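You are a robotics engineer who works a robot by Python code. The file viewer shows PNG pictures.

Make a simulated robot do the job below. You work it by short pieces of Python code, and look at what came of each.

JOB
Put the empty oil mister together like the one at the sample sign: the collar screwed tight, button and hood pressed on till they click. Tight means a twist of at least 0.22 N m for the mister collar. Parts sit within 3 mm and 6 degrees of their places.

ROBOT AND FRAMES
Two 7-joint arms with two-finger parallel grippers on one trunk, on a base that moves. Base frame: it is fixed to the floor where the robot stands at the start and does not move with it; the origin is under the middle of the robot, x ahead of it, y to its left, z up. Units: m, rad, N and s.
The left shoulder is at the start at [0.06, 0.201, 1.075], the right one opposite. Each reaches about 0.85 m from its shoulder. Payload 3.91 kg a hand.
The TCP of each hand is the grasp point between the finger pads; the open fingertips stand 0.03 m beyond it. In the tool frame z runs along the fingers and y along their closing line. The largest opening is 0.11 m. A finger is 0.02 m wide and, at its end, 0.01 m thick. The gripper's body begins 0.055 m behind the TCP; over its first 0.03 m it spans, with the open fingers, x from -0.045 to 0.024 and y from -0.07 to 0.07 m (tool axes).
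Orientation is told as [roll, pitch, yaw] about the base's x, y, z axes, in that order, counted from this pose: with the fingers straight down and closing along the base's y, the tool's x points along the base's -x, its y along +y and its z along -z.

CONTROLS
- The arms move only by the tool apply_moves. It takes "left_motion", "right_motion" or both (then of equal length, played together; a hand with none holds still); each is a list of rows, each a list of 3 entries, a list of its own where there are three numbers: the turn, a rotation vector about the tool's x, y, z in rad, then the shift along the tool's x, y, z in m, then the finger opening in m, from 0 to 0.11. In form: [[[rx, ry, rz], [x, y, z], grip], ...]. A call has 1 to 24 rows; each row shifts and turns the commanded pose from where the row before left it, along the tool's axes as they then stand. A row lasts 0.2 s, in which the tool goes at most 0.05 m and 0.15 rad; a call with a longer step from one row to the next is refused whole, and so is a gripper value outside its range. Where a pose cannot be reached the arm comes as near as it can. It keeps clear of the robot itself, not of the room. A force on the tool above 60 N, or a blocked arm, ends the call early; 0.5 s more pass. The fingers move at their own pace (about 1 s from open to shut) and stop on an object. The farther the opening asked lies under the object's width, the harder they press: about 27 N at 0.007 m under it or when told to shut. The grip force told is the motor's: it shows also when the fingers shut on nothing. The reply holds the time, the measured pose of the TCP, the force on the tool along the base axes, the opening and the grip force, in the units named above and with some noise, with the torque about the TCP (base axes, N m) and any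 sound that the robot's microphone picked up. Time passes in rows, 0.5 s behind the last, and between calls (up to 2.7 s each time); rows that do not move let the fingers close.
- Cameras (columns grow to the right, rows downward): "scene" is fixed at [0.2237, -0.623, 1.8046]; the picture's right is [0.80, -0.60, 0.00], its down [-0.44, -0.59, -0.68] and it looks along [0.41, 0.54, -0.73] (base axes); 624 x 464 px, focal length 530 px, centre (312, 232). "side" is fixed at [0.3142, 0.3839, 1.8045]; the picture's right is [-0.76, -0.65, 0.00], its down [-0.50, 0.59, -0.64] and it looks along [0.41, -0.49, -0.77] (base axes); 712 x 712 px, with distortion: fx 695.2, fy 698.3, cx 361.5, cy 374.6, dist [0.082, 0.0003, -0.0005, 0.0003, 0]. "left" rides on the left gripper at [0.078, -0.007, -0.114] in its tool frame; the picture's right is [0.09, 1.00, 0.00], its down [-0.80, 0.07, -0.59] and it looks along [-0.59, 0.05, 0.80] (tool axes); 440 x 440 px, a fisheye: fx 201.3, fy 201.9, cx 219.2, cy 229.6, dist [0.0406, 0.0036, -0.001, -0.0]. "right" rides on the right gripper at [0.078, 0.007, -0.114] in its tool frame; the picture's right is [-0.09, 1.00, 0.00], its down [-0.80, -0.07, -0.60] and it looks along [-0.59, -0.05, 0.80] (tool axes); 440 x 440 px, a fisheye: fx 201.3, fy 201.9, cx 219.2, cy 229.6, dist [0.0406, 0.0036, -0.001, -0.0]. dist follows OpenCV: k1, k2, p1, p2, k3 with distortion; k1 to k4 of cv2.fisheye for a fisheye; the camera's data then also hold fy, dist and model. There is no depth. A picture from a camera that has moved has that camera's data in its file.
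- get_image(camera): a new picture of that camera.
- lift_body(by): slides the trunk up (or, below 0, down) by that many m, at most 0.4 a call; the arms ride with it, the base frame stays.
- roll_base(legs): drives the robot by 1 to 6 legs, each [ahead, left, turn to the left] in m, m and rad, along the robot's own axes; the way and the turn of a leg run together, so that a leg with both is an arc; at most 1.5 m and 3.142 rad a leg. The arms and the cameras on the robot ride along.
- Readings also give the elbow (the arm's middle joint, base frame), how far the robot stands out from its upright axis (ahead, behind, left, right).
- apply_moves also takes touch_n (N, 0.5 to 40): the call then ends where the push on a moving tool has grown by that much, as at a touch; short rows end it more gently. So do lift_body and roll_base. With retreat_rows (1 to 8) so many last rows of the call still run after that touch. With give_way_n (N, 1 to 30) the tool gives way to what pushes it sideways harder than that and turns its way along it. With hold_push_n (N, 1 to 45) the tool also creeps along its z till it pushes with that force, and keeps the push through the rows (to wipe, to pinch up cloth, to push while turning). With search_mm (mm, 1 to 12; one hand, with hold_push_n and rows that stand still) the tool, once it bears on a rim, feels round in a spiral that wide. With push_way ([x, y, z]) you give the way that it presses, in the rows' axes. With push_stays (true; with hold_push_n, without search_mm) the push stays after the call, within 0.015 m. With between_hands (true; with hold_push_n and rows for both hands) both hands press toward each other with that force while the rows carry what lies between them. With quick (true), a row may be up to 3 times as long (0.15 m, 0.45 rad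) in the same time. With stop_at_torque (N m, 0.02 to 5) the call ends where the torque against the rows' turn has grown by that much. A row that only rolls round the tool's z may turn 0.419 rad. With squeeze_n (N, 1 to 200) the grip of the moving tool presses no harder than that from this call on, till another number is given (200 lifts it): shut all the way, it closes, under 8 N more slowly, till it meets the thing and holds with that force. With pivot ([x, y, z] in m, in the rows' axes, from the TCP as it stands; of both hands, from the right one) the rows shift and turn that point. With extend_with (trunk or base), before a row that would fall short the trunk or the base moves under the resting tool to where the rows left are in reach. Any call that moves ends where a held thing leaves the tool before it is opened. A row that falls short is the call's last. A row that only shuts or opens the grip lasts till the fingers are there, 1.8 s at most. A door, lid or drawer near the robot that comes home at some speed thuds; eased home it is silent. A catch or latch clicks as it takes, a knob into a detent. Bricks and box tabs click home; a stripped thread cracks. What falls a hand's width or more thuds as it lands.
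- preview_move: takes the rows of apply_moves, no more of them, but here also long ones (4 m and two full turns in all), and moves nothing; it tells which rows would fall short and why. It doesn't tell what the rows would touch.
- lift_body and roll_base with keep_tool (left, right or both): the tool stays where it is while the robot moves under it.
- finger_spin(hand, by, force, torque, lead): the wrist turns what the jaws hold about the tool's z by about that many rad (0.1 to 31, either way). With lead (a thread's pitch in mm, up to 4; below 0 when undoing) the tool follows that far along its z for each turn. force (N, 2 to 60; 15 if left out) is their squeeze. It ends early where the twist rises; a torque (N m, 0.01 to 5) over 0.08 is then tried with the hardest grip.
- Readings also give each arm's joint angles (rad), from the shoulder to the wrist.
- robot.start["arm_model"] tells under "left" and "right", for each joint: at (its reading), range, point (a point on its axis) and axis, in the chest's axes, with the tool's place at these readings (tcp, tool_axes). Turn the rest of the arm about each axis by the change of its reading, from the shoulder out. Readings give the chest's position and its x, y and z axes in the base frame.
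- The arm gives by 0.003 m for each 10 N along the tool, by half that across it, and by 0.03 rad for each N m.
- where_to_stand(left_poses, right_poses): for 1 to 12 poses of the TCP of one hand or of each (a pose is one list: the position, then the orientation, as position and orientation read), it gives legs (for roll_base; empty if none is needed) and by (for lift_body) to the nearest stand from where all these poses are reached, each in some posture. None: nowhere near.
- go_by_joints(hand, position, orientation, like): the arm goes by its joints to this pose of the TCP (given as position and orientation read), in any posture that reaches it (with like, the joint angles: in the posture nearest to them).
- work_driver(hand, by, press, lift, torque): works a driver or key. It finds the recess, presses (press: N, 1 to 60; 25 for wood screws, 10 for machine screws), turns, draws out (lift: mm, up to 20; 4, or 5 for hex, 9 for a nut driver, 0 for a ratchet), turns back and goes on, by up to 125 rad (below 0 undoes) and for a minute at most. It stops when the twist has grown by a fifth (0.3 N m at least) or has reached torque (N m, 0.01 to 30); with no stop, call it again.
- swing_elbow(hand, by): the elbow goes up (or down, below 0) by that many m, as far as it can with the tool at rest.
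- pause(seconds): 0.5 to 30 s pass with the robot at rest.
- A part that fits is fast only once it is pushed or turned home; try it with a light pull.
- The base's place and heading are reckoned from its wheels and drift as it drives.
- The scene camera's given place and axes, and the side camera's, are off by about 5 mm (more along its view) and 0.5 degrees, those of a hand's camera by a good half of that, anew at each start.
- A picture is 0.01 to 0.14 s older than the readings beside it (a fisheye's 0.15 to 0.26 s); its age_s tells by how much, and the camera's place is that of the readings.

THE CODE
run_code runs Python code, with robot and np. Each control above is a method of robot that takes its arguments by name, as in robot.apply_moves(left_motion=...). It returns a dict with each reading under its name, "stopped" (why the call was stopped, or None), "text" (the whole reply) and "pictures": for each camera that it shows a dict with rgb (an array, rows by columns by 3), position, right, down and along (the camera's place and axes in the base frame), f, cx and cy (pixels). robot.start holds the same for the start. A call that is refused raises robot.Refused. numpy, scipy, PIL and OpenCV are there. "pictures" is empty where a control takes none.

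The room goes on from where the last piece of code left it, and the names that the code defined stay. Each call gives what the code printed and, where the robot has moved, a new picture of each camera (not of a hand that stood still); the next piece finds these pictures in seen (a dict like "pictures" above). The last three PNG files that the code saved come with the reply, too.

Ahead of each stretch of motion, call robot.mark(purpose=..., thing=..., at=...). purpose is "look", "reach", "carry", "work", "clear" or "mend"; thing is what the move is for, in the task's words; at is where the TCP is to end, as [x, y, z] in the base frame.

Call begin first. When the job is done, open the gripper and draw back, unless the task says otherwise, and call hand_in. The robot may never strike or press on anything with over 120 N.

Request:
begin()

```text
The code runs in /workdir/runs/start0.
t: 0.0
left_position: [0.3756, 0.0345, 1.1847]
left_orientation: [0.002, 0.002, 0.001]
left_force: [0.4, 0.1, -0.1]
left_moment: [-0.02, 0.0, -0.02]
left_opening: 0.1102
left_grasp_force: 0.0
left_joint angles: [-0.932, 0.337, -0.312, 1.506, -0.18, 1.524, 0.653]
left_elbow: [0.1274, 0.2226, 1.4049]
right_position: [0.2681, -0.5264, 1.1384]
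right_orientation: [0.002, 0.003, 0.0]
right_force: [-0.4, -0.4, 0.9]
right_moment: [0.01, 0.01, -0.01]
right_opening: 0.1099
right_grasp_force: 0.0
right_joint angles: [0.846, -0.044, 0.047, 1.527, -0.243, 1.405, -0.789]
right_elbow: [0.0502, -0.3054, 1.3961]
trunk travel left (down, up): [-0.519, 0.071]
robot x, y, heading: [-0.0008, 0.0001, -0.0]
stands out: [0.428, 0.287, 0.297, 0.597]
chest position: [0.0006, -0.0019, 1.0744]
chest axes: [[1.0, 0.0, -0.001], [0.0, 1.0, 0.0009], [0.001, -0.0009, 1.0]]
at 0 s; pictures: scene, right, left, side
```

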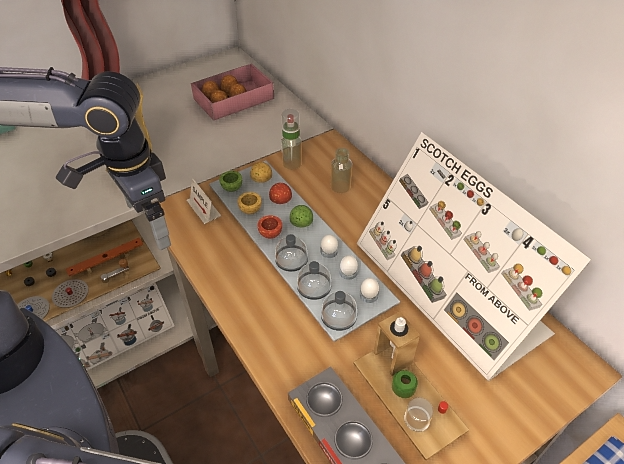

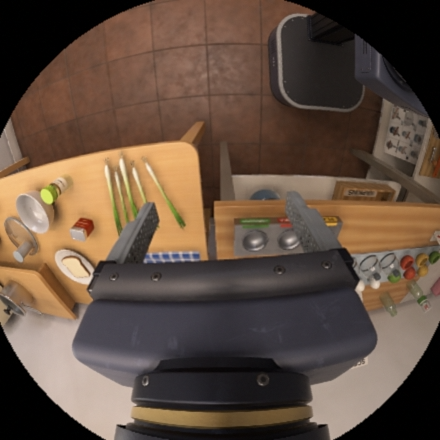

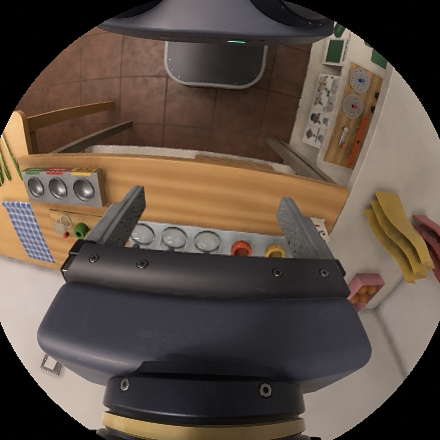

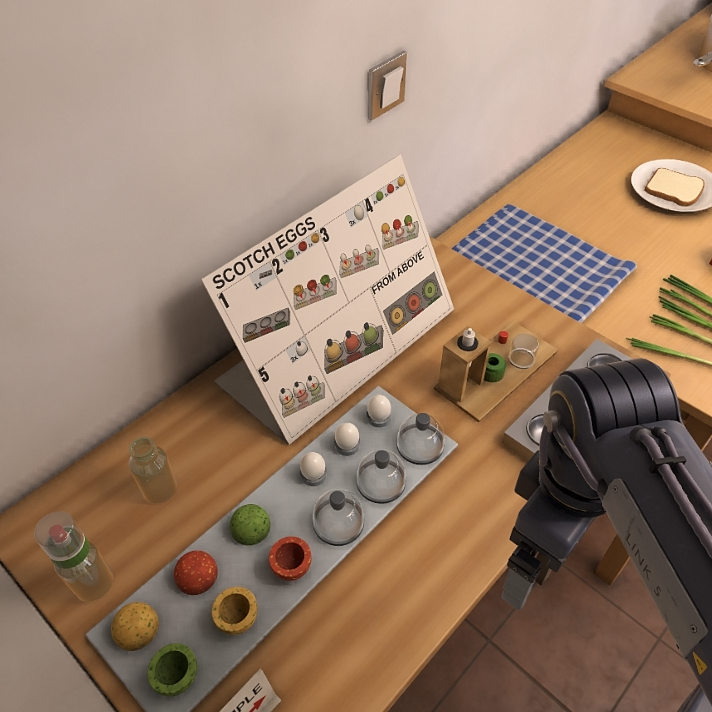

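```python
import cv2, PIL.Image as I, os, json
print(robot.start.keys())
P=robot.start['pictures']
for k,v in P.items():
    print(k,{a:b for a,b in v.items() if a!='rgb'})
print(robot.start['arm_model'])
def crop(p,box,s,fn):
    im=p['rgb'][box[1]:box[3],box[0]:box[2]]
    im=cv2.resize(im,None,fx=s,fy=s,interpolation=cv2.INTER_CUBIC)
    I.fromarray(im).save(fn)
crop(P['scene'],(340,300,480,464),6,'a.png')
crop(P['side'],(420,300,570,430),6,'b.png')
crop(P['side'],(20,420,200,620),5,'c.png')
print(os.getcwd())
```

```text
dict_keys(['stopped', 'text', 't', 'left_position', 'left_orientation', 'left_force', 'left_moment', 'left_opening', 'left_grasp_force', 'left_joint angles', 'left_elbow', 'right_position', 'right_orientation', 'right_force', 'right_moment', 'right_opening', 'right_grasp_force', 'right_joint angles', 'right_elbow', 'trunk travel left (down, up)', 'robot x, y, heading', 'stands out', 'chest position', 'chest axes', 'pictures', 'arm_model'])
scene {'position': array([ 0.2237, -0.623 ,  1.8046]), 'right': array([ 0.8005, -0.5994,  0.    ]), 'down': array([-0.4394, -0.5868, -0.6802]), 'along': array([ 0.4077,  0.5445, -0.7331]), 'f': 530.4, 'cx': 312.0, 'cy': 232.0, 'age_s': 0.129}
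right {'position': array([ 0.1922, -0.5203,  1.2536]), 'right': array([0.0872, 0.9962, 0.0016]), 'down': array([ 0.801 , -0.071 ,  0.5945]), 'along': array([ 0.5924, -0.0505, -0.8041]), 'f': 201.3, 'cx': 219.2, 'cy': 229.6, 'fy': 201.9, 'dist': array([ 0.0406,  0.0036, -0.001 , -0.    ]), 'model': 'fisheye', 'age_s': 0.21}
left {'position': array([0.2977, 0.0294, 1.2987]), 'right': array([-0.0867,  0.9962,  0.0013]), 'down': array([0.801 , 0.069 , 0.5946]), 'along': array([ 0.5923,  0.0527, -0.804 ]), 'f': 201.3, 'cx': 219.2, 'cy': 229.6, 'fy': 201.9, 'dist': array([ 0.0406,  0.0036, -0.001 , -0.    ]), 'model': 'fisheye', 'age_s': 0.207}
side {'position': array([0.3142, 0.3839, 1.8045]), 'right': array([-0.7627, -0.6468,  0.    ]), 'down': array([-0.4974,  0.5865, -0.6393]), 'along': array([ 0.4135, -0.4875, -0.769 ]), 'f': 695.2, 'cx': 361.5, 'cy': 374.6, 'fy': 698.3, 'dist': array([ 0.082 ,  0.0003, -0.0005,  0.0003,  0.    ]), 'model': 'radial', 'age_s': 0.104}
{'left': {'at': [-0.93183, 0.33755, -0.31276, 1.5057, -0.17994, 1.5228, 0.65258], 'range': [[-2.25147, 2.25147], [-1.46608, 2.05949], [-2.56563, 2.56563], [0.03491, 2.6529], [-2.86234, 2.86234], [-2.00713, 2.00713], [-3.00197, 3.00197]], 'point': [[0.059, 0.1471, -0.151], [0.0589, 0.2024, 0.0001], [0.0788, 0.21, 0.0992], [0.1253, 0.2277, 0.3305], [0.2045, 0.1671, 0.3259], [0.3729, 0.0384, 0.316], [0.373, 0.0384, 0.246]], 'axis': [[-0.001, 0.3438, 0.9391], [0.803, 0.56, -0.2042], [-0.1965, -0.0748, -0.9777], [0.5908, 0.7868, -0.1789], [-0.7937, 0.6066, 0.0465], [0.6072, 0.7945, -0.0001], [-0.001, 0.0009, 1.0]], 'slides': [False, False, False, False, False, False, False], 'tcp': [0.3731, 0.0382, 0.111], 'tool_axes': [[-1.0, 0.0, -0.001], [0.0, 1.0, -0.0009], [0.001, -0.0009, -1.0]]}, 'right': {'at': [0.84701, -0.04276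, 0.048, 1.52786, -0.2426, 1.40551, -0.78871], 'range': [[-2.25147, 2.25147], [-1.46608, 2.05949], [-2.56563, 2.56563], [0.03491, 2.6529], [-2.86234, 2.86234], [-2.00713, 2.00713], [-3.00197, 3.00197]], 'point': [[0.059, -0.1454, -0.1508], [0.0589, -0.2004, 0.0005], [0.0559, -0.232, 0.0968], [0.049, -0.3057, 0.3215], [0.1184, -0.3756, 0.3052], [0.2658, -0.5242, 0.2706], [0.2659, -0.5242, 0.2006]], 'axis': [[0.001, 0.342, -0.9397], [0.7491, 0.6223, 0.2273], [-0.0293, -0.3116, 0.9498], [0.7165, 0.656, 0.2373], [0.6951, -0.7002, -0.1631], [0.7098, 0.7045, 0.0003], [0.0012, -0.0008, -1.0]], 'slides': [False, False, False, False, False, False, False], 'tcp': [0.2661, -0.5243, 0.0656], 'tool_axes': [[-1.0, 0.0004, -0.0012], [0.0004, 1.0, -0.0008], [0.0012, -0.0008, -1.0]]}}
/workdir/runs/start0
at 0 s; pictures: a.png, b.png, c.png
```

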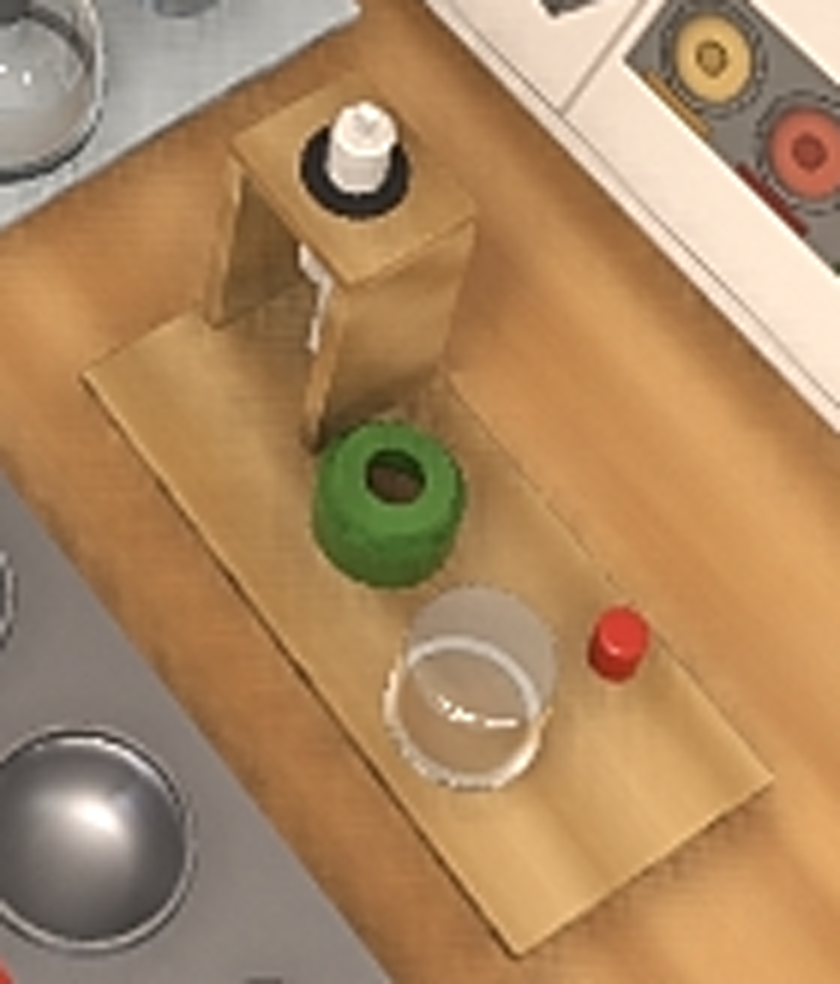

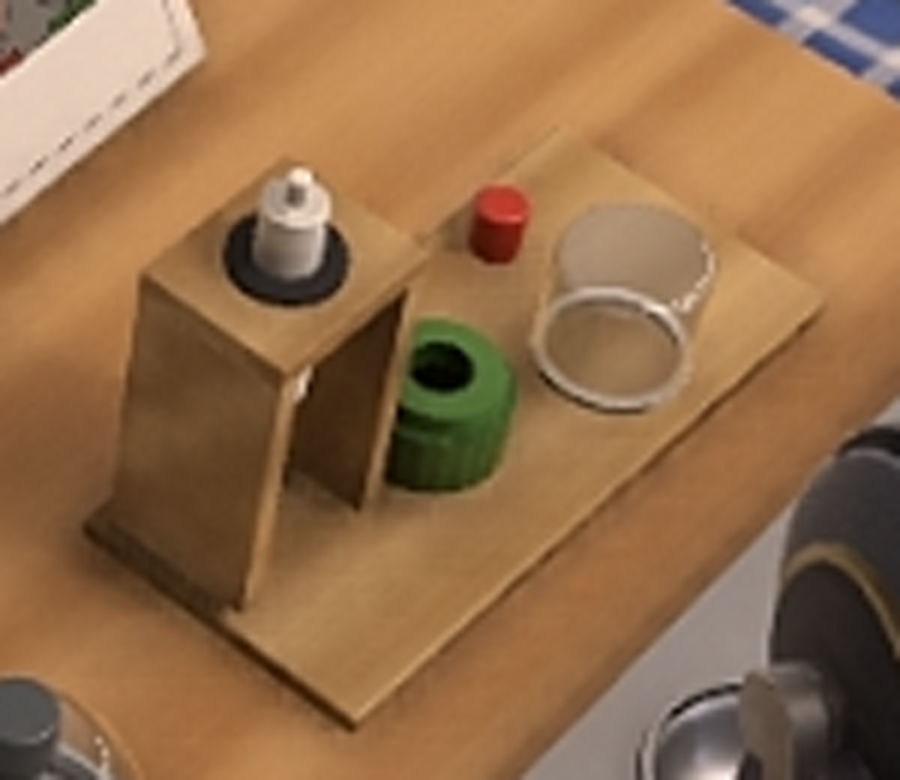

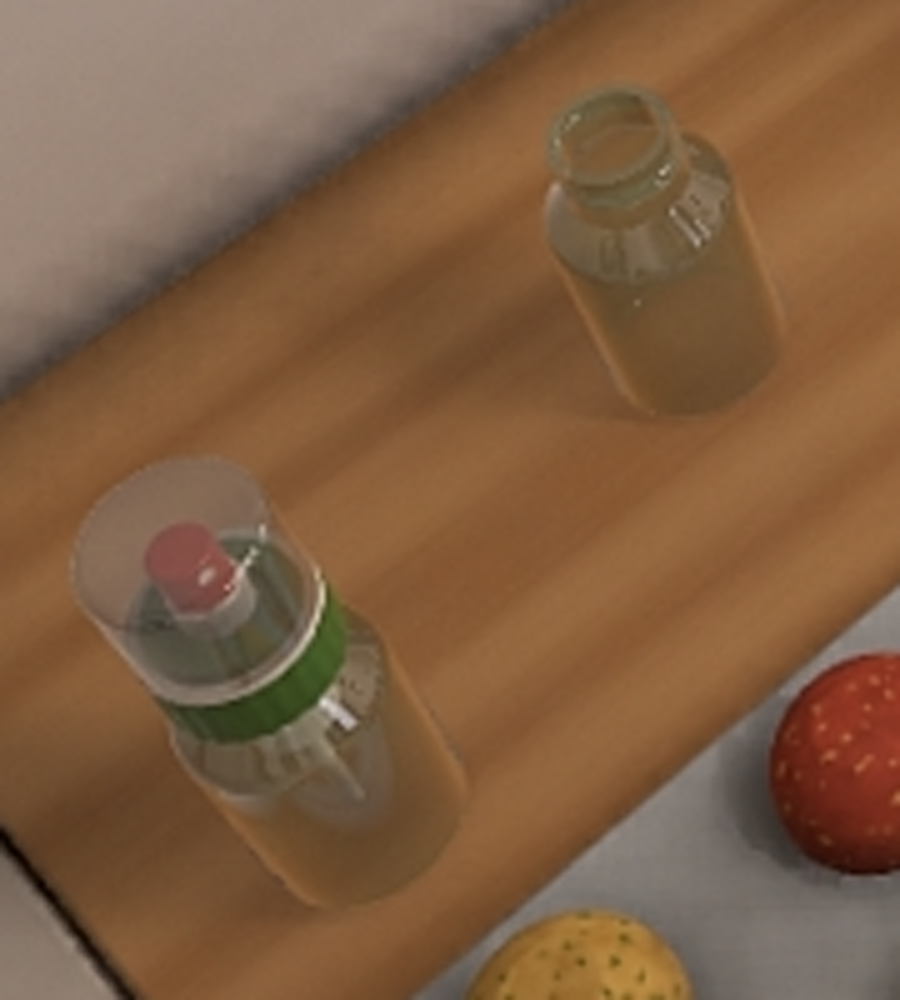

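```python
def avg(cam,n=8):
    ps=[]
    for i in range(n):
        r=robot.get_image(camera=cam)
        p=r['pictures'][cam] if 'pictures' in r else r
        ps.append(p)
    q=dict(ps[-1]); q['rgb']=np.clip(np.mean([p['rgb'].astype(float) for p in ps],0)+.5,0,255).astype(np.uint8)
    q['position']=np.mean([p['position'] for p in ps],0)
    return q
r=robot.get_image(camera='scene'); print(r.keys(), r.get('text'))
S=avg('scene'); D=avg('side')
def KD(p):
    K=np.array([[p['f'],0,p['cx']],[0,p.get('fy',p['f']),p['cy']],[0,0,1.]])
    return K,np.array(p.get('dist',np.zeros(5)),float)
def Rm(p):
    R=np.array([p['right'],p['down'],p['along']]).T
    u,s,vt=np.linalg.svd(R); return u@vt
def ray(p,uv):
    K,d=KD(p); x=np.array([[uv]],float)
    n=(cv2.fisheye.undistortPoints(x,K,d) if p.get('model')=='fisheye' else cv2.undistortPoints(x,K,d))[0,0]
    v=Rm(p)@np.array([n[0],n[1],1]); return np.array(p['position']),v/np.linalg.norm(v)
def proj(p,X):
    K,d=KD(p); X=np.atleast_2d(X).astype(float); c=(X-p['position'])@Rm(p)
    if p.get('model')=='fisheye':
        r=np.hypot(c[:,0],c[:,1]); th=np.arctan2(r,c[:,2]); td=th*(1+d[0]*th**2+d[1]*th**4+d[2]*th**6+d[3]*th**8)
        return np.c_[K[0,0]*td*c[:,0]/r+K[0,2],K[1,1]*td*c[:,1]/r+K[1,2]]
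    return cv2.projectPoints(c,np.zeros(3),np.zeros(3),K,d)[0][:,0]
def tri(*obs):
    A=np.zeros((3,3));b=np.zeros(3);rs=[ray(p,uv) for p,uv in obs]
    for o,v in rs:
        M=np.eye(3)-np.outer(v,v);A+=M;b+=M@o
    X=np.linalg.solve(A,b)
    return X,[np.linalg.norm(np.cross(X-o,v)) for o,v in rs]
def onz(p,uv,z):
    o,v=ray(p,uv); return o+v*(z-o[2])/v[2]
np.set_printoptions(precision=4,suppress=True)
crop(S,(260,95,370,205),9,'a.png')
crop(S,(170,160,260,240),9,'b.png')
crop(S,(0,0,624,464),2,'c.png')
r=robot.get_image(camera='scene'); print(r.get('text'))
```

```text
dict_keys(['stopped', 'text', 'taken', 'pictures']) taken
taken
at 0 s; pictures: a.png, b.png, c.png
```

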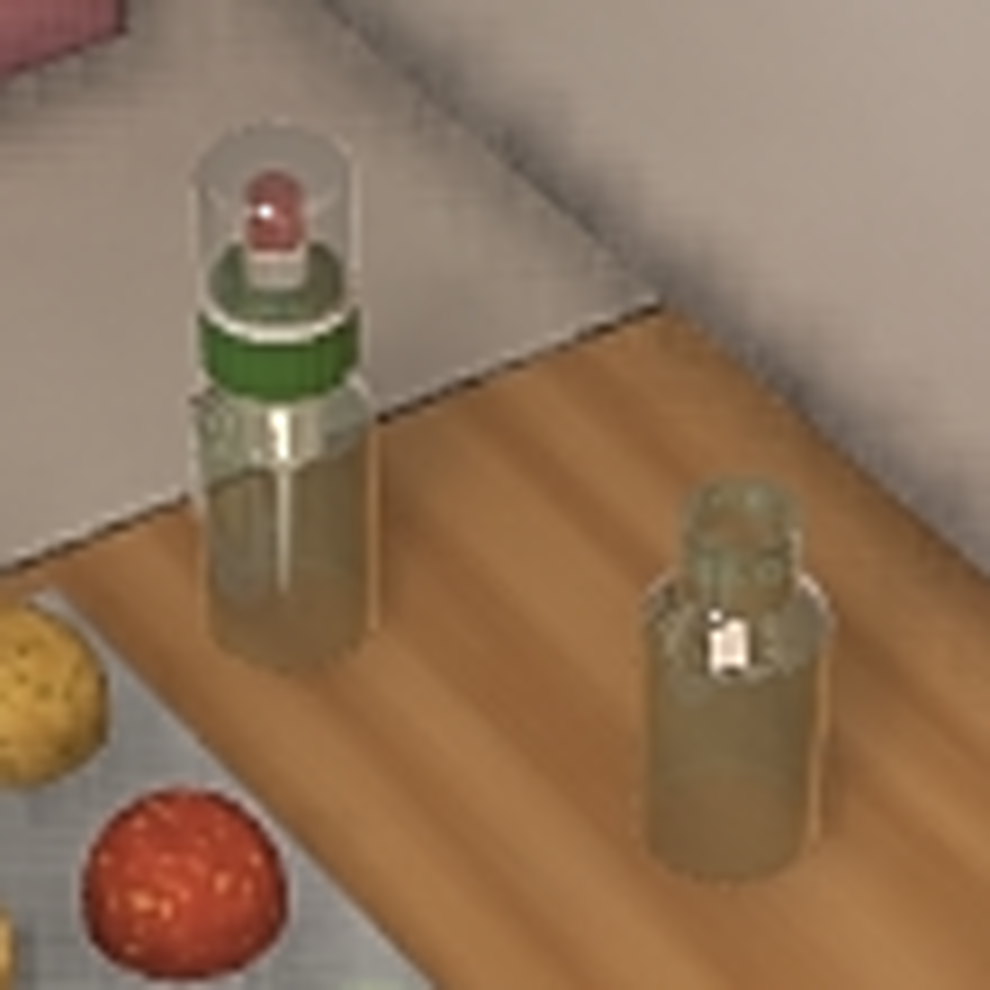

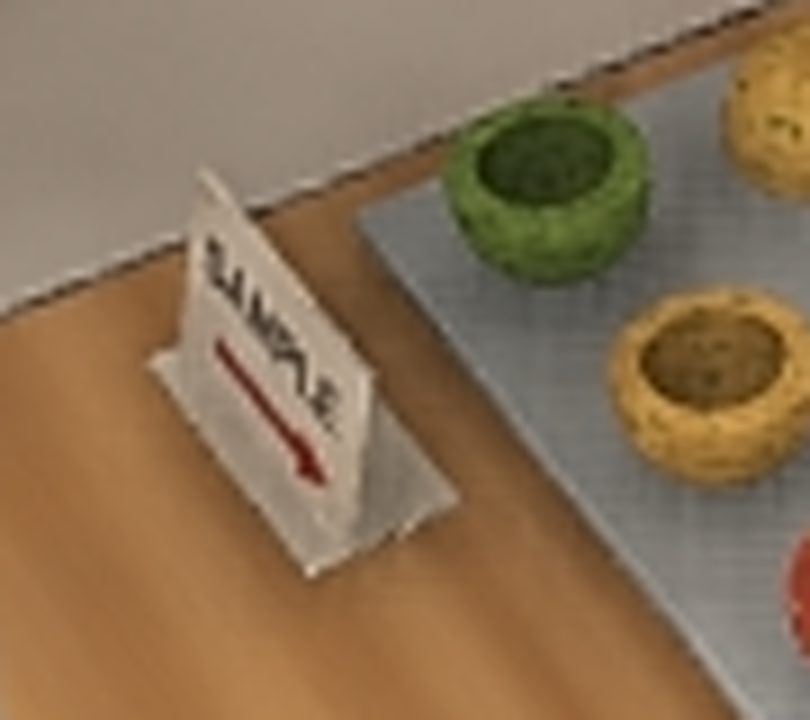

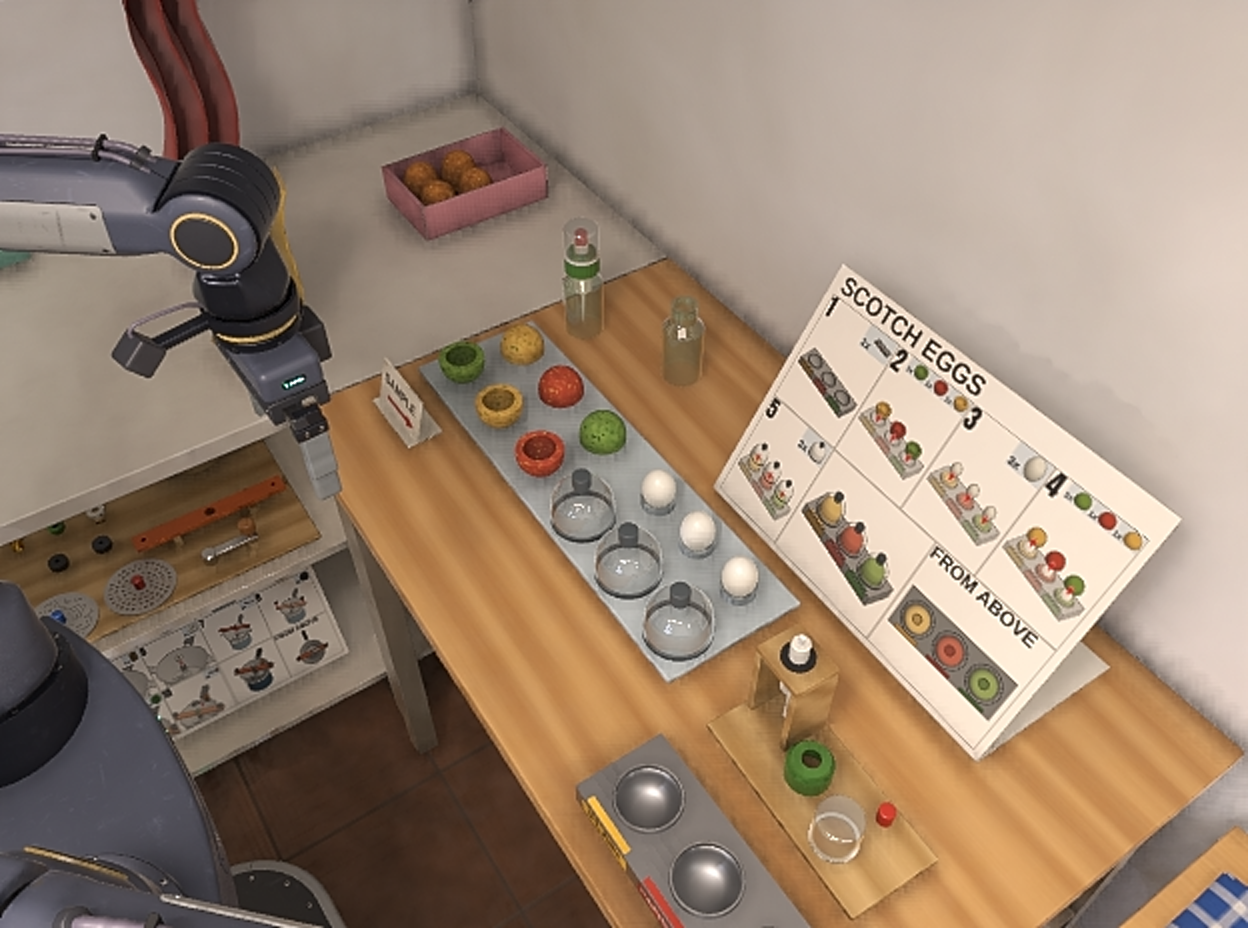

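```python
def cp(box,s,xy): return (box[0]+(xy[0]+.5)/s-.5, box[1]+(xy[1]+.5)/s-.5)
sa=lambda xy:cp((340,300),6,xy); db=lambda xy:cp((420,300),6,xy); dc=lambda xy:cp((20,420),5,xy); sb=lambda xy:cp((260,95),9,xy); s2=lambda xy:cp((0,0),2,xy)
F={'stem':(sa((368,112)),db((298,177))),
'flange':(sa((356,170)),db((286,257))),
'collar_top':(sa((395,475)),db((440,365))),
'button_top':(sa((622,630)),db((501,205))),
'hood_bot':(sa((465,712)),db((610,347))),
'hood_top':(sa((482,657)),db((636,258))),
'board1':(sa((82,374)),db((354,718))),
'board2':(sa((516,955)),db((823,299))),
'board3':(sa((773,778)),db((560,126))),
'stand1':(sa((232,148)),db((284,374))),
'stand2':(sa((347,283)),db((425,255))),
'bottle_mouth':(sb((742,516)),dc((610,138))),
'sample_btn':(sb((274,190)),dc((180,553))),
'sample_hood':(sb((275,172)),dc((170,540))),
'sign_tl':(s2((843,264)),(202,278)),
'sign_tr':(s2((1180,520)),(401,155)),
'sign_bl':(s2((715,488)),(289,443)),
'sign_br':(s2((977,757)),(454,310)),
'tray1':(s2((800,604)),(381,386)),
'tray2':(s2((669,679)),(458,443)),
}
for k,(a,b) in F.items():
    X,e=tri((S,a),(D,b)); print(k,X,np.round(e,4), np.round(proj(S,X)[0]-a,2))
crop(D,(110,425,190,515),11,'a.png')
crop(D,(430,315,550,415),9,'b.png')
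crop(S,(370,305,460,440),8,'c.png')
```

```text
stem [ 0.6681 -0.2956  1.013 ] [0.0026 0.0026] [ 1.12 -0.98]
flange [ 0.6678 -0.296   0.9823] [0.0025 0.0025] [ 1.06 -0.91]
collar_top [ 0.6435 -0.3531  0.9061] [0.003 0.003] [ 1.25 -1.04]
button_top [ 0.6688 -0.4271  0.8939] [0.0032 0.0032] [ 1.35 -1.14]
hood_bot [ 0.6197 -0.4136  0.8784] [0.0031 0.0031] [ 1.35 -1.11]
hood_top [ 0.619  -0.4135  0.9173] [0.0033 0.0033] [ 1.45 -1.2 ]
board1 [ 0.6019 -0.2567  0.8745] [0.0034 0.0034] [ 1.38 -1.09]
board2 [ 0.5828 -0.473   0.8749] [0.0036 0.0036] [ 1.61 -1.32]
board3 [ 0.6799 -0.4823  0.8762] [0.0035 0.0035] [ 1.5  -1.27]
stand1 [ 0.6461 -0.2656  0.9775] [0.0031 0.0031] [ 1.3 -1.1]
stand2 [ 0.6406 -0.3221  0.9801] [0.003 0.003] [ 1.29 -1.09]
bottle_mouth [0.9063 0.1627 0.9791] [0.0019 0.0019] [ 0.54 -0.58]
sample_btn [0.8585 0.3154 1.0208] [0.0021 0.0021] [ 0.56 -0.6 ]
sample_hood [0.8591 0.3154 1.0266] [0.0022 0.0022] [ 0.59 -0.63]
sign_tl [ 0.9573 -0.0297  1.1323] [0.003 0.003] [ 0.94 -1.17]
sign_tr [ 0.9309 -0.4478  1.1321] [0.0027 0.0027] [ 1.19 -1.21]
sign_bl [ 0.8095 -0.0226  0.8707] [0.0032 0.0032] [ 1.01 -0.92]
sign_br [ 0.7826 -0.4376  0.8746] [0.0006 0.0006] [ 0.25 -0.22]
tray1 [ 0.7703 -0.2069  0.8754] [0.0015 0.0015] [ 0.51 -0.45]
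tray2 [ 0.6015 -0.1957  0.8764] [0.002 0.002] [ 0.78 -0.6 ]
at 0 s; pictures: a.png, b.png, c.png
```

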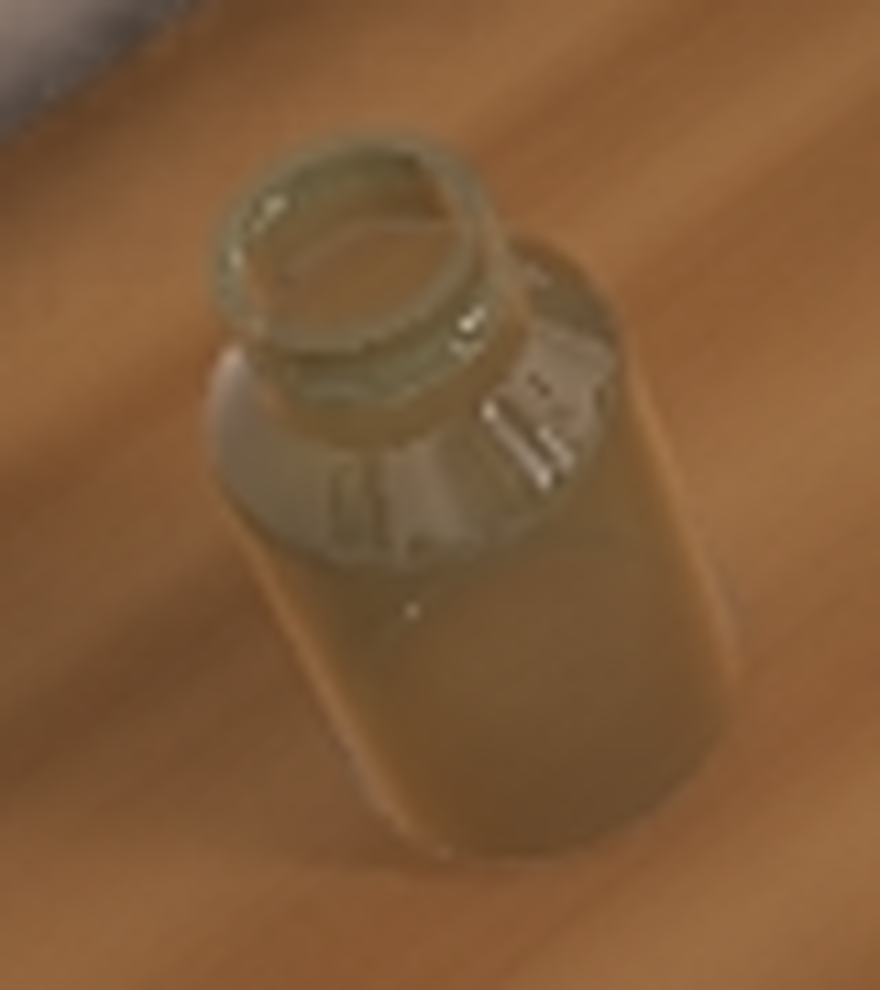

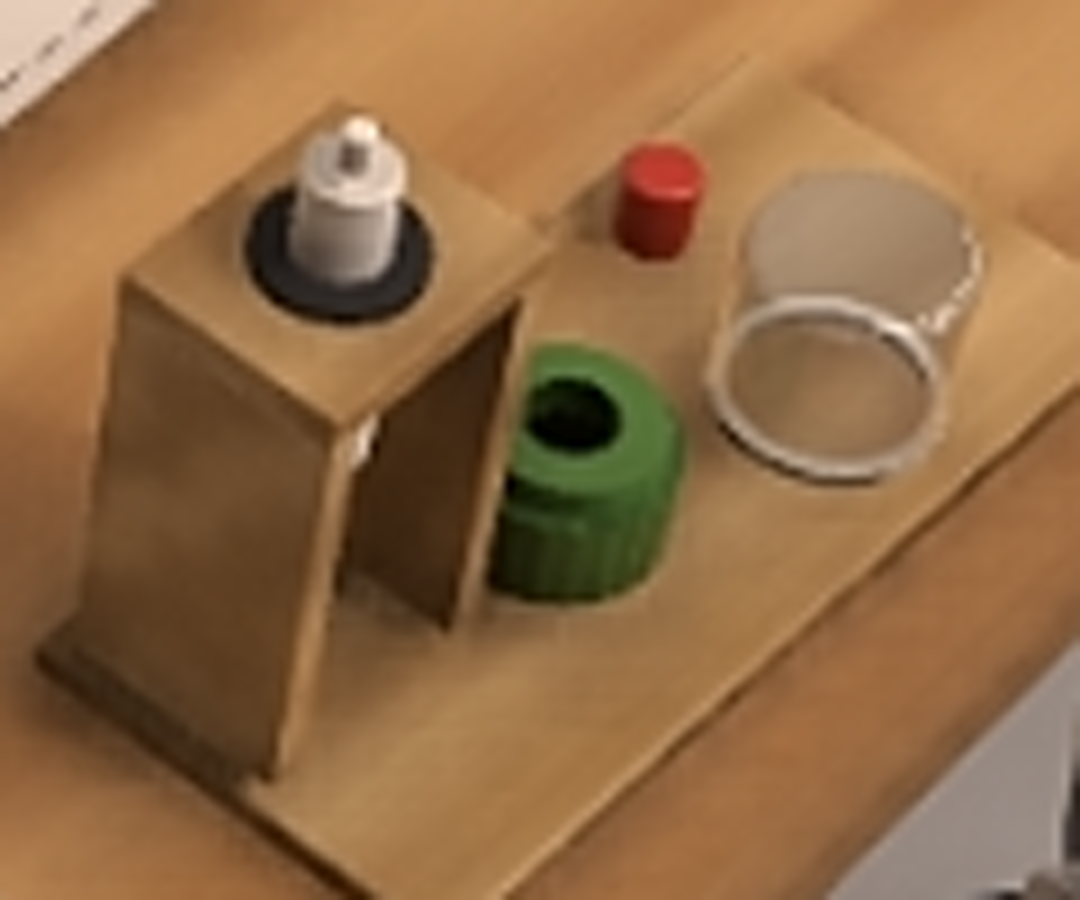

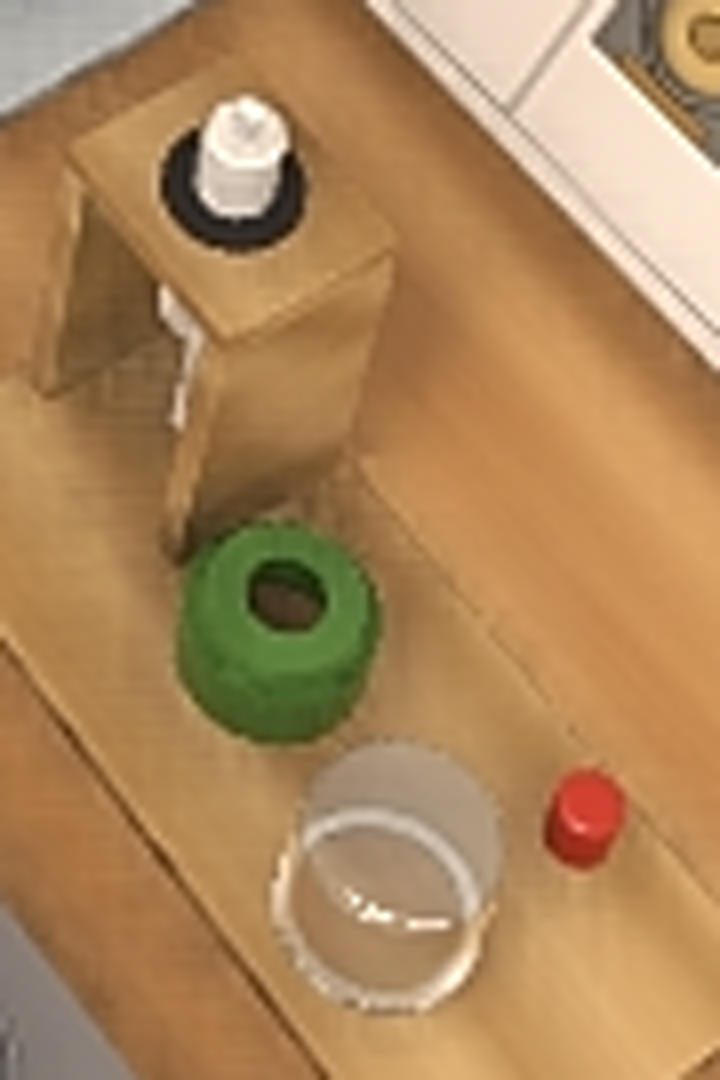

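```python
L0=avg('left',4); R0=avg('right',4)
crop(L0,(0,0,440,440),2.5,'a.png'); crop(R0,(0,0,440,440),2.5,'b.png')
def ortho(p,z,x0,x1,y0,y1,res=0.001):
    xs=np.arange(x1,x0,-res); ys=np.arange(y1,y0,-res)
    X,Y=np.meshgrid(xs,ys,indexing='ij')
    uv=proj(p,np.c_[X.ravel(),Y.ravel(),np.full(X.size,z)]).reshape(*X.shape,2).astype(np.float32)
    im=cv2.remap(p['rgb'],uv[...,0],uv[...,1],cv2.INTER_CUBIC)
    for x in np.arange(np.ceil(x0*10)/10,x1,.1):
        r=int(round((x1-x)/res)); im[r:r+1]=(im[r:r+1]*.5).astype(np.uint8); cv2.putText(im,'%.1f'%x,(2,r-2),0,.4,(0,255,255),1)
    for y in np.arange(np.ceil(y0*10)/10,y1,.1):
        c=int(round((y1-y)/res)); im[:,c:c+1]=(im[:,c:c+1]*.5).astype(np.uint8); cv2.putText(im,'%.1f'%y,(c+2,12),0,.4,(0,255,255),1)
    return im
I.fromarray(np.vstack([ortho(S,.87,.4,1.1,-.65,.5),ortho(D,.87,.4,1.1,-.65,.5)])).save('c.png')
```

```text
at 0 s; pictures: a.png, b.png, c.png
```

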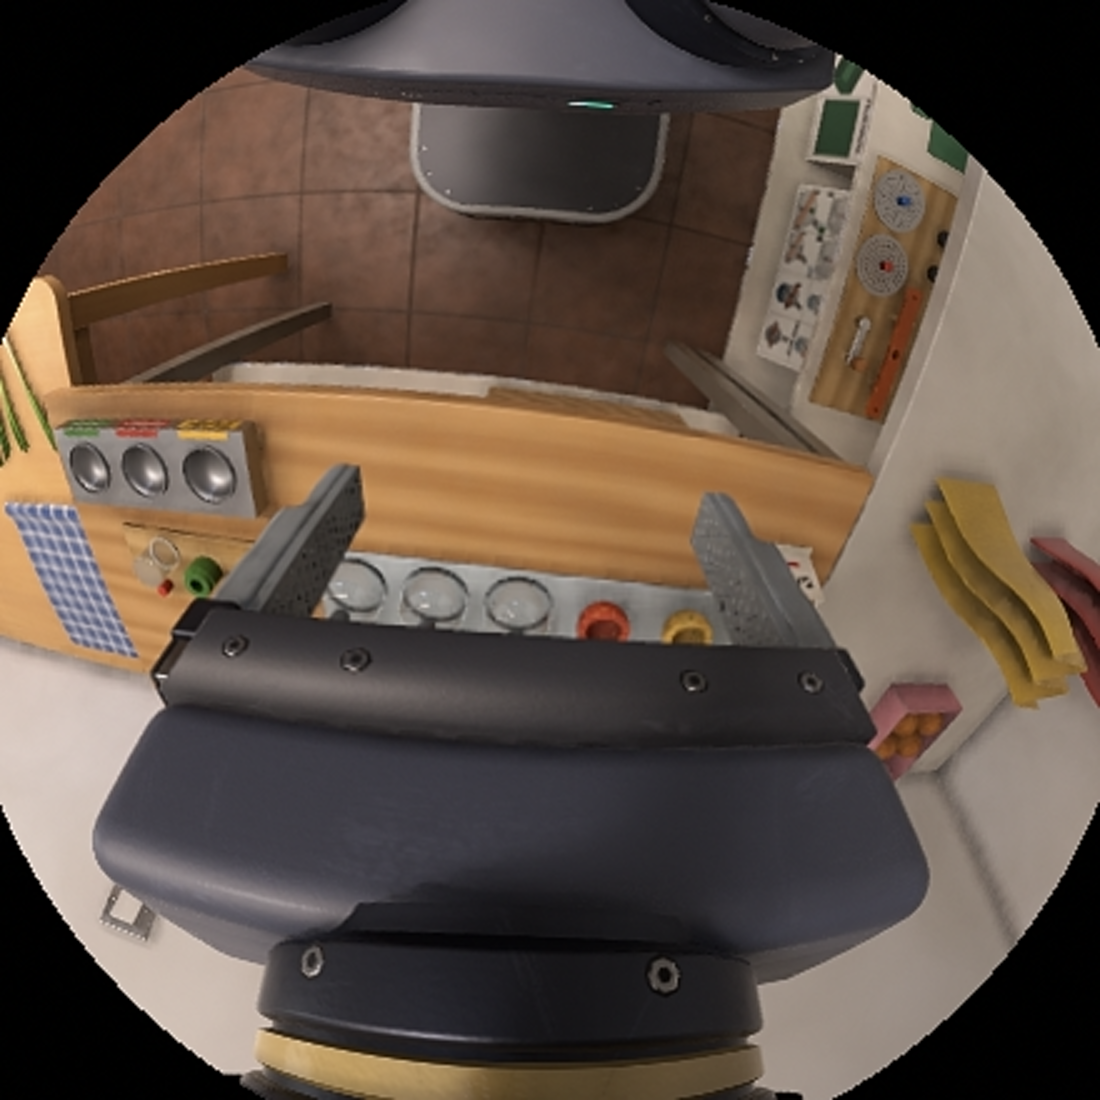

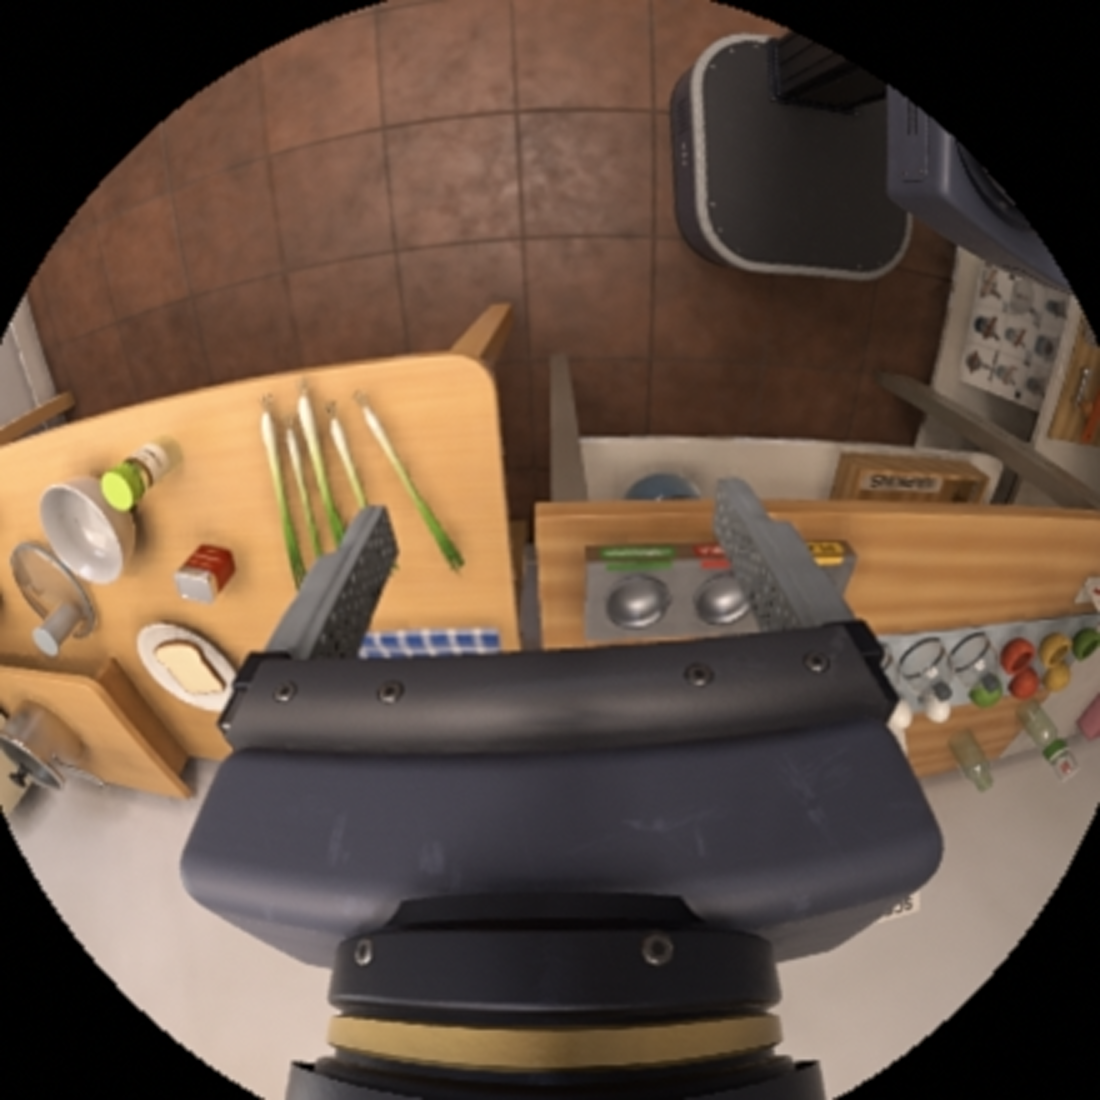

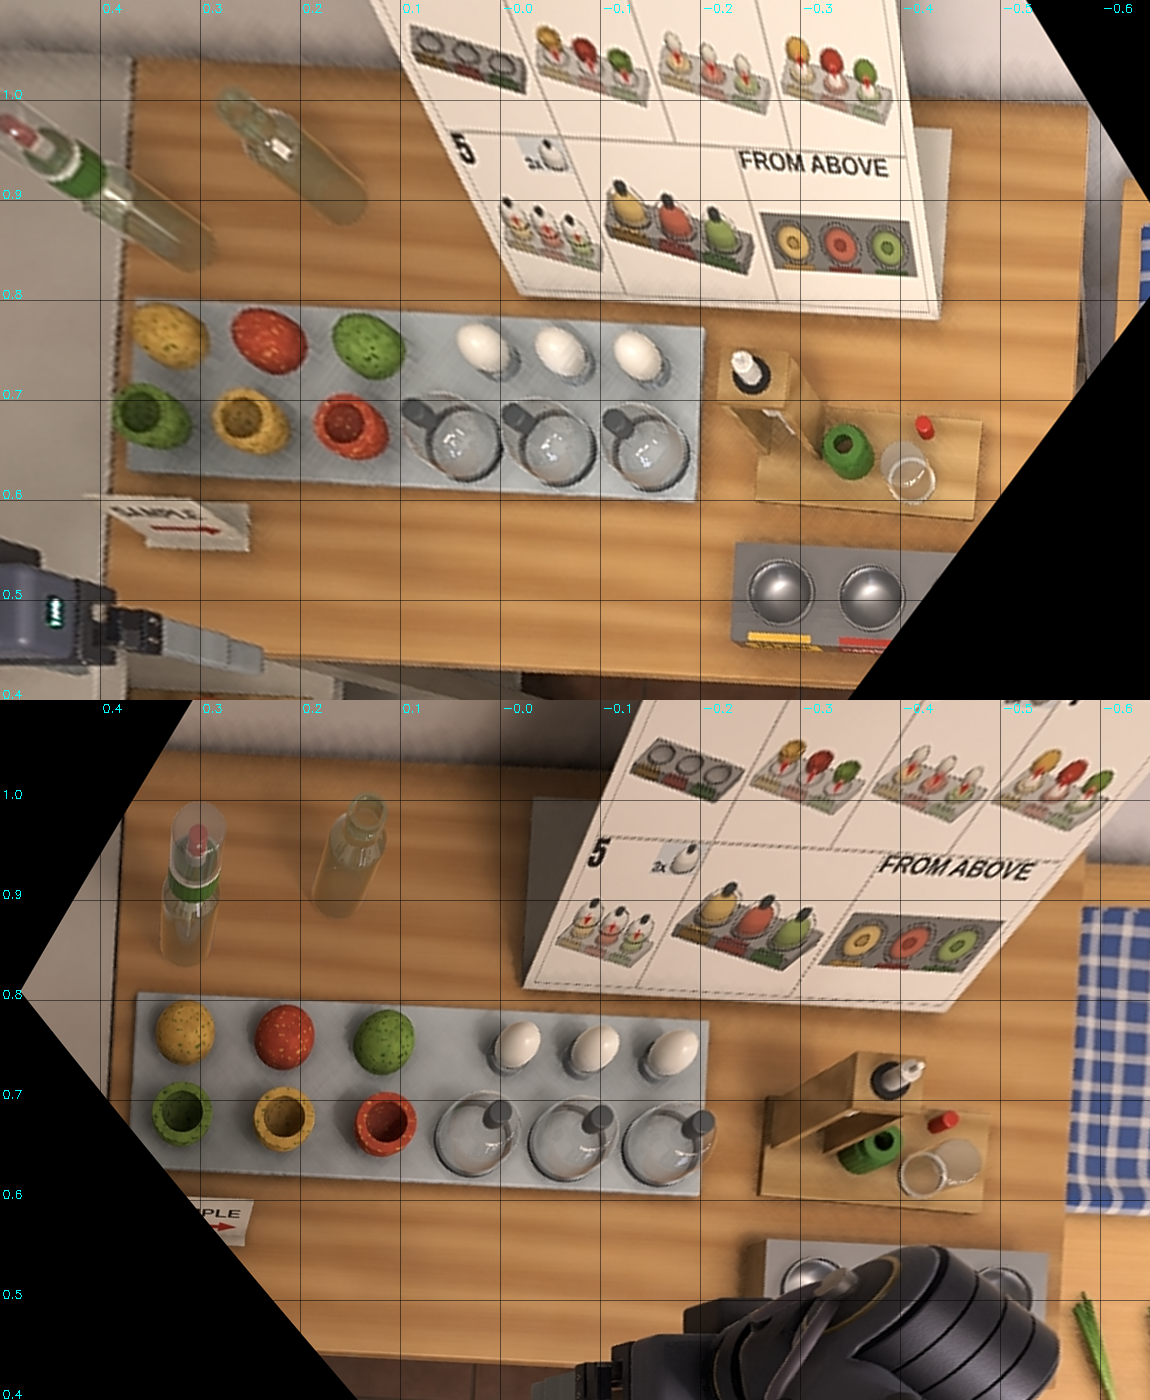

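```python
from scipy.spatial.transform import Rotation as Ro, Slerp
R00=np.diag([-1.,1,-1])
def RofO(o): return Ro.from_euler('xyz',o).as_matrix()@R00
def OofR(R): return Ro.from_matrix(R@R00.T).as_euler('xyz')
def view(p,box,s,fn=None,lines=(),pts=(),gain=1.0,gam=1.0):
    x0,y0,x1,y1=box
    M=np.array([[s,0,(-x0+.5)*s-.5],[0,s,(-y0+.5)*s-.5]],float)
    im=cv2.warpAffine(p['rgb'],M,(int((x1-x0)*s),int((y1-y0)*s)),flags=cv2.INTER_CUBIC)
    im=np.clip(255*((im/255.)**gam)*gain,0,255).astype(np.uint8)
    f=lambda uv:((uv-[x0,y0]+.5)*s-.5)
    for Ln in lines:
        col=(0,255,255)
        if isinstance(Ln,tuple): Ln,col=Ln
        uv=f(proj(p,Ln)); cv2.polylines(im,[np.round(uv*16).astype(np.int32)],False,col,1,cv2.LINE_AA,4)
    for X in pts:
        uv=f(proj(p,X))[0]; cv2.circle(im,tuple(int(a) for a in np.round(uv)),2,(255,0,255),-1)
    if fn: I.fromarray(im).save(fn)
    return im
def circ(c,r,R=np.eye(3),n=48):
    a=np.linspace(0,2*np.pi,n+1); return np.array(c)+np.c_[r*np.cos(a),r*np.sin(a),0*a]@R.T
pl=np.array(robot.start['left_position']);Rl=RofO(robot.start['left_orientation'])
T=lambda X:pl+np.array(X)@Rl.T
box=lambda z:T([[-.045,-.07,z],[.024,-.07,z],[.024,.07,z],[-.045,.07,z],[-.045,-.07,z]])
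ax=np.array([0.6072,0.7945,0]);Rw=np.array([np.cross(ax,[0,0,1]),[0,0,1],ax]).T
ln=[box(-.055),box(-.085),circ(T([0,0,-.135]),.04),circ(T([0,0,-.205])-ax*.04,.04,Rw),circ(T([0,0,-.205])+ax*.04,.04,Rw)]
pts=[T([.078,-.007,-.114]),T([0,0,-.205]),T([0,.055,.03]),T([0,-.055,.03])]
view(S,(40,55,200,265),5,'a.png',ln,pts,gam=.7)
view(D,(480,340,712,630),3.6,'b.png',ln,pts,gam=.7)
for k,a,b in [('green dome',s2((603,431)),(250.5,524)),('red dome',s2((561,386)),(196,572)),('red bowl top',s2((540,446)),(290,554)),('yel bowl top',s2((499,398)),(234,607)),('knob',s2((581,475)),(337,496)),('knob3',s2((681,589)),(423,417))]:
    print(k,tri((S,a),(D,b)))
h=lambda xy:cp((0,0),2.5,xy)
print('leg',onz(L0,h((668,345)),0),onz(R0,h((882,378)),0),onz(L0,h((330,304)),0),onz(R0,h((558,355)),0))
for z in (.1,.2,.3,.4,.5,.6): print(z,'base',onz(L0,h((540,222)),z),onz(R0,h((800,276)),z),'shelf',onz(L0,h((400,367)),z),onz(R0,h((700,436)),z))
ln=[]
for c,r in [((.9063,.1627,.979),.017),((.9063,.1627,.948),.026),((.9063,.1627,.871),.026),((.9063,.1627,.960),.017),((.859,.3154,.871),.026),((.859,.3154,1.0266),.022),((.859,.3154,.981),.023),((.859,.3154,.962),.023)]: ln.append(circ(c,r))
a=view(D,(20,420,200,620),4.5,None,ln); b=view(S,(270,100,360,200),9,None,ln)
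I.fromarray(np.hstack([a,b])).save('c.png')
```

```text
green dome (array([0.7484, 0.1201, 0.8856]), [np.float64(0.0010392947849809727), np.float64(0.0010392947849811205)])
red dome (array([0.7537, 0.2181, 0.8844]), [np.float64(0.0011081458779733868), np.float64(0.001108145877973536)])
red bowl top (array([0.6615, 0.124 , 0.9109]), [np.float64(0.0018999216553897125), np.float64(0.001899921655389725)])
yel bowl top (array([0.6668, 0.2224, 0.9101]), [np.float64(0.0017102975292678424), np.float64(0.0017102975292677149)])
knob (array([0.6563, 0.0307, 0.9468]), [np.float64(0.002745379214057272), np.float64(0.0027453792140572585)])
knob3 (array([ 0.6466, -0.1551,  0.948 ]), [np.float64(0.002419532364043188), np.float64(0.0024195323640431826)])
leg [0.5045 0.3544 0.    ] [0.52  0.386 0.   ] [ 0.4475 -0.517   0.    ] [ 0.4535 -0.5184  0.    ]
0.1 base [0.2412 0.0071 0.1   ] [0.2559 0.0476 0.1   ] shelf [ 0.5929 -0.3032  0.1   ] [ 0.6516 -0.1835  0.1   ]
0.2 base [0.2459 0.009  0.2   ] [ 0.2504 -0.0016  0.2   ] shelf [ 0.5683 -0.2754  0.2   ] [ 0.6118 -0.2127  0.2   ]
0.3 base [0.2506 0.0108 0.3   ] [ 0.2449 -0.0508  0.3   ] shelf [ 0.5437 -0.2477  0.3   ] [ 0.5719 -0.2419  0.3   ]
0.4 base [0.2553 0.0127 0.4   ] [ 0.2394 -0.1001  0.4   ] shelf [ 0.519  -0.2199  0.4   ] [ 0.5321 -0.2711  0.4   ]
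0.5 base [0.26   0.0145 0.5   ] [ 0.2338 -0.1493  0.5   ] shelf [ 0.4944 -0.1922  0.5   ] [ 0.4923 -0.3003  0.5   ]
0.6 base [0.2647 0.0164 0.6   ] [ 0.2283 -0.1985  0.6   ] shelf [ 0.4698 -0.1645  0.6   ] [ 0.4525 -0.3295  0.6   ]
at 0 s; pictures: a.png, b.png, c.png
```

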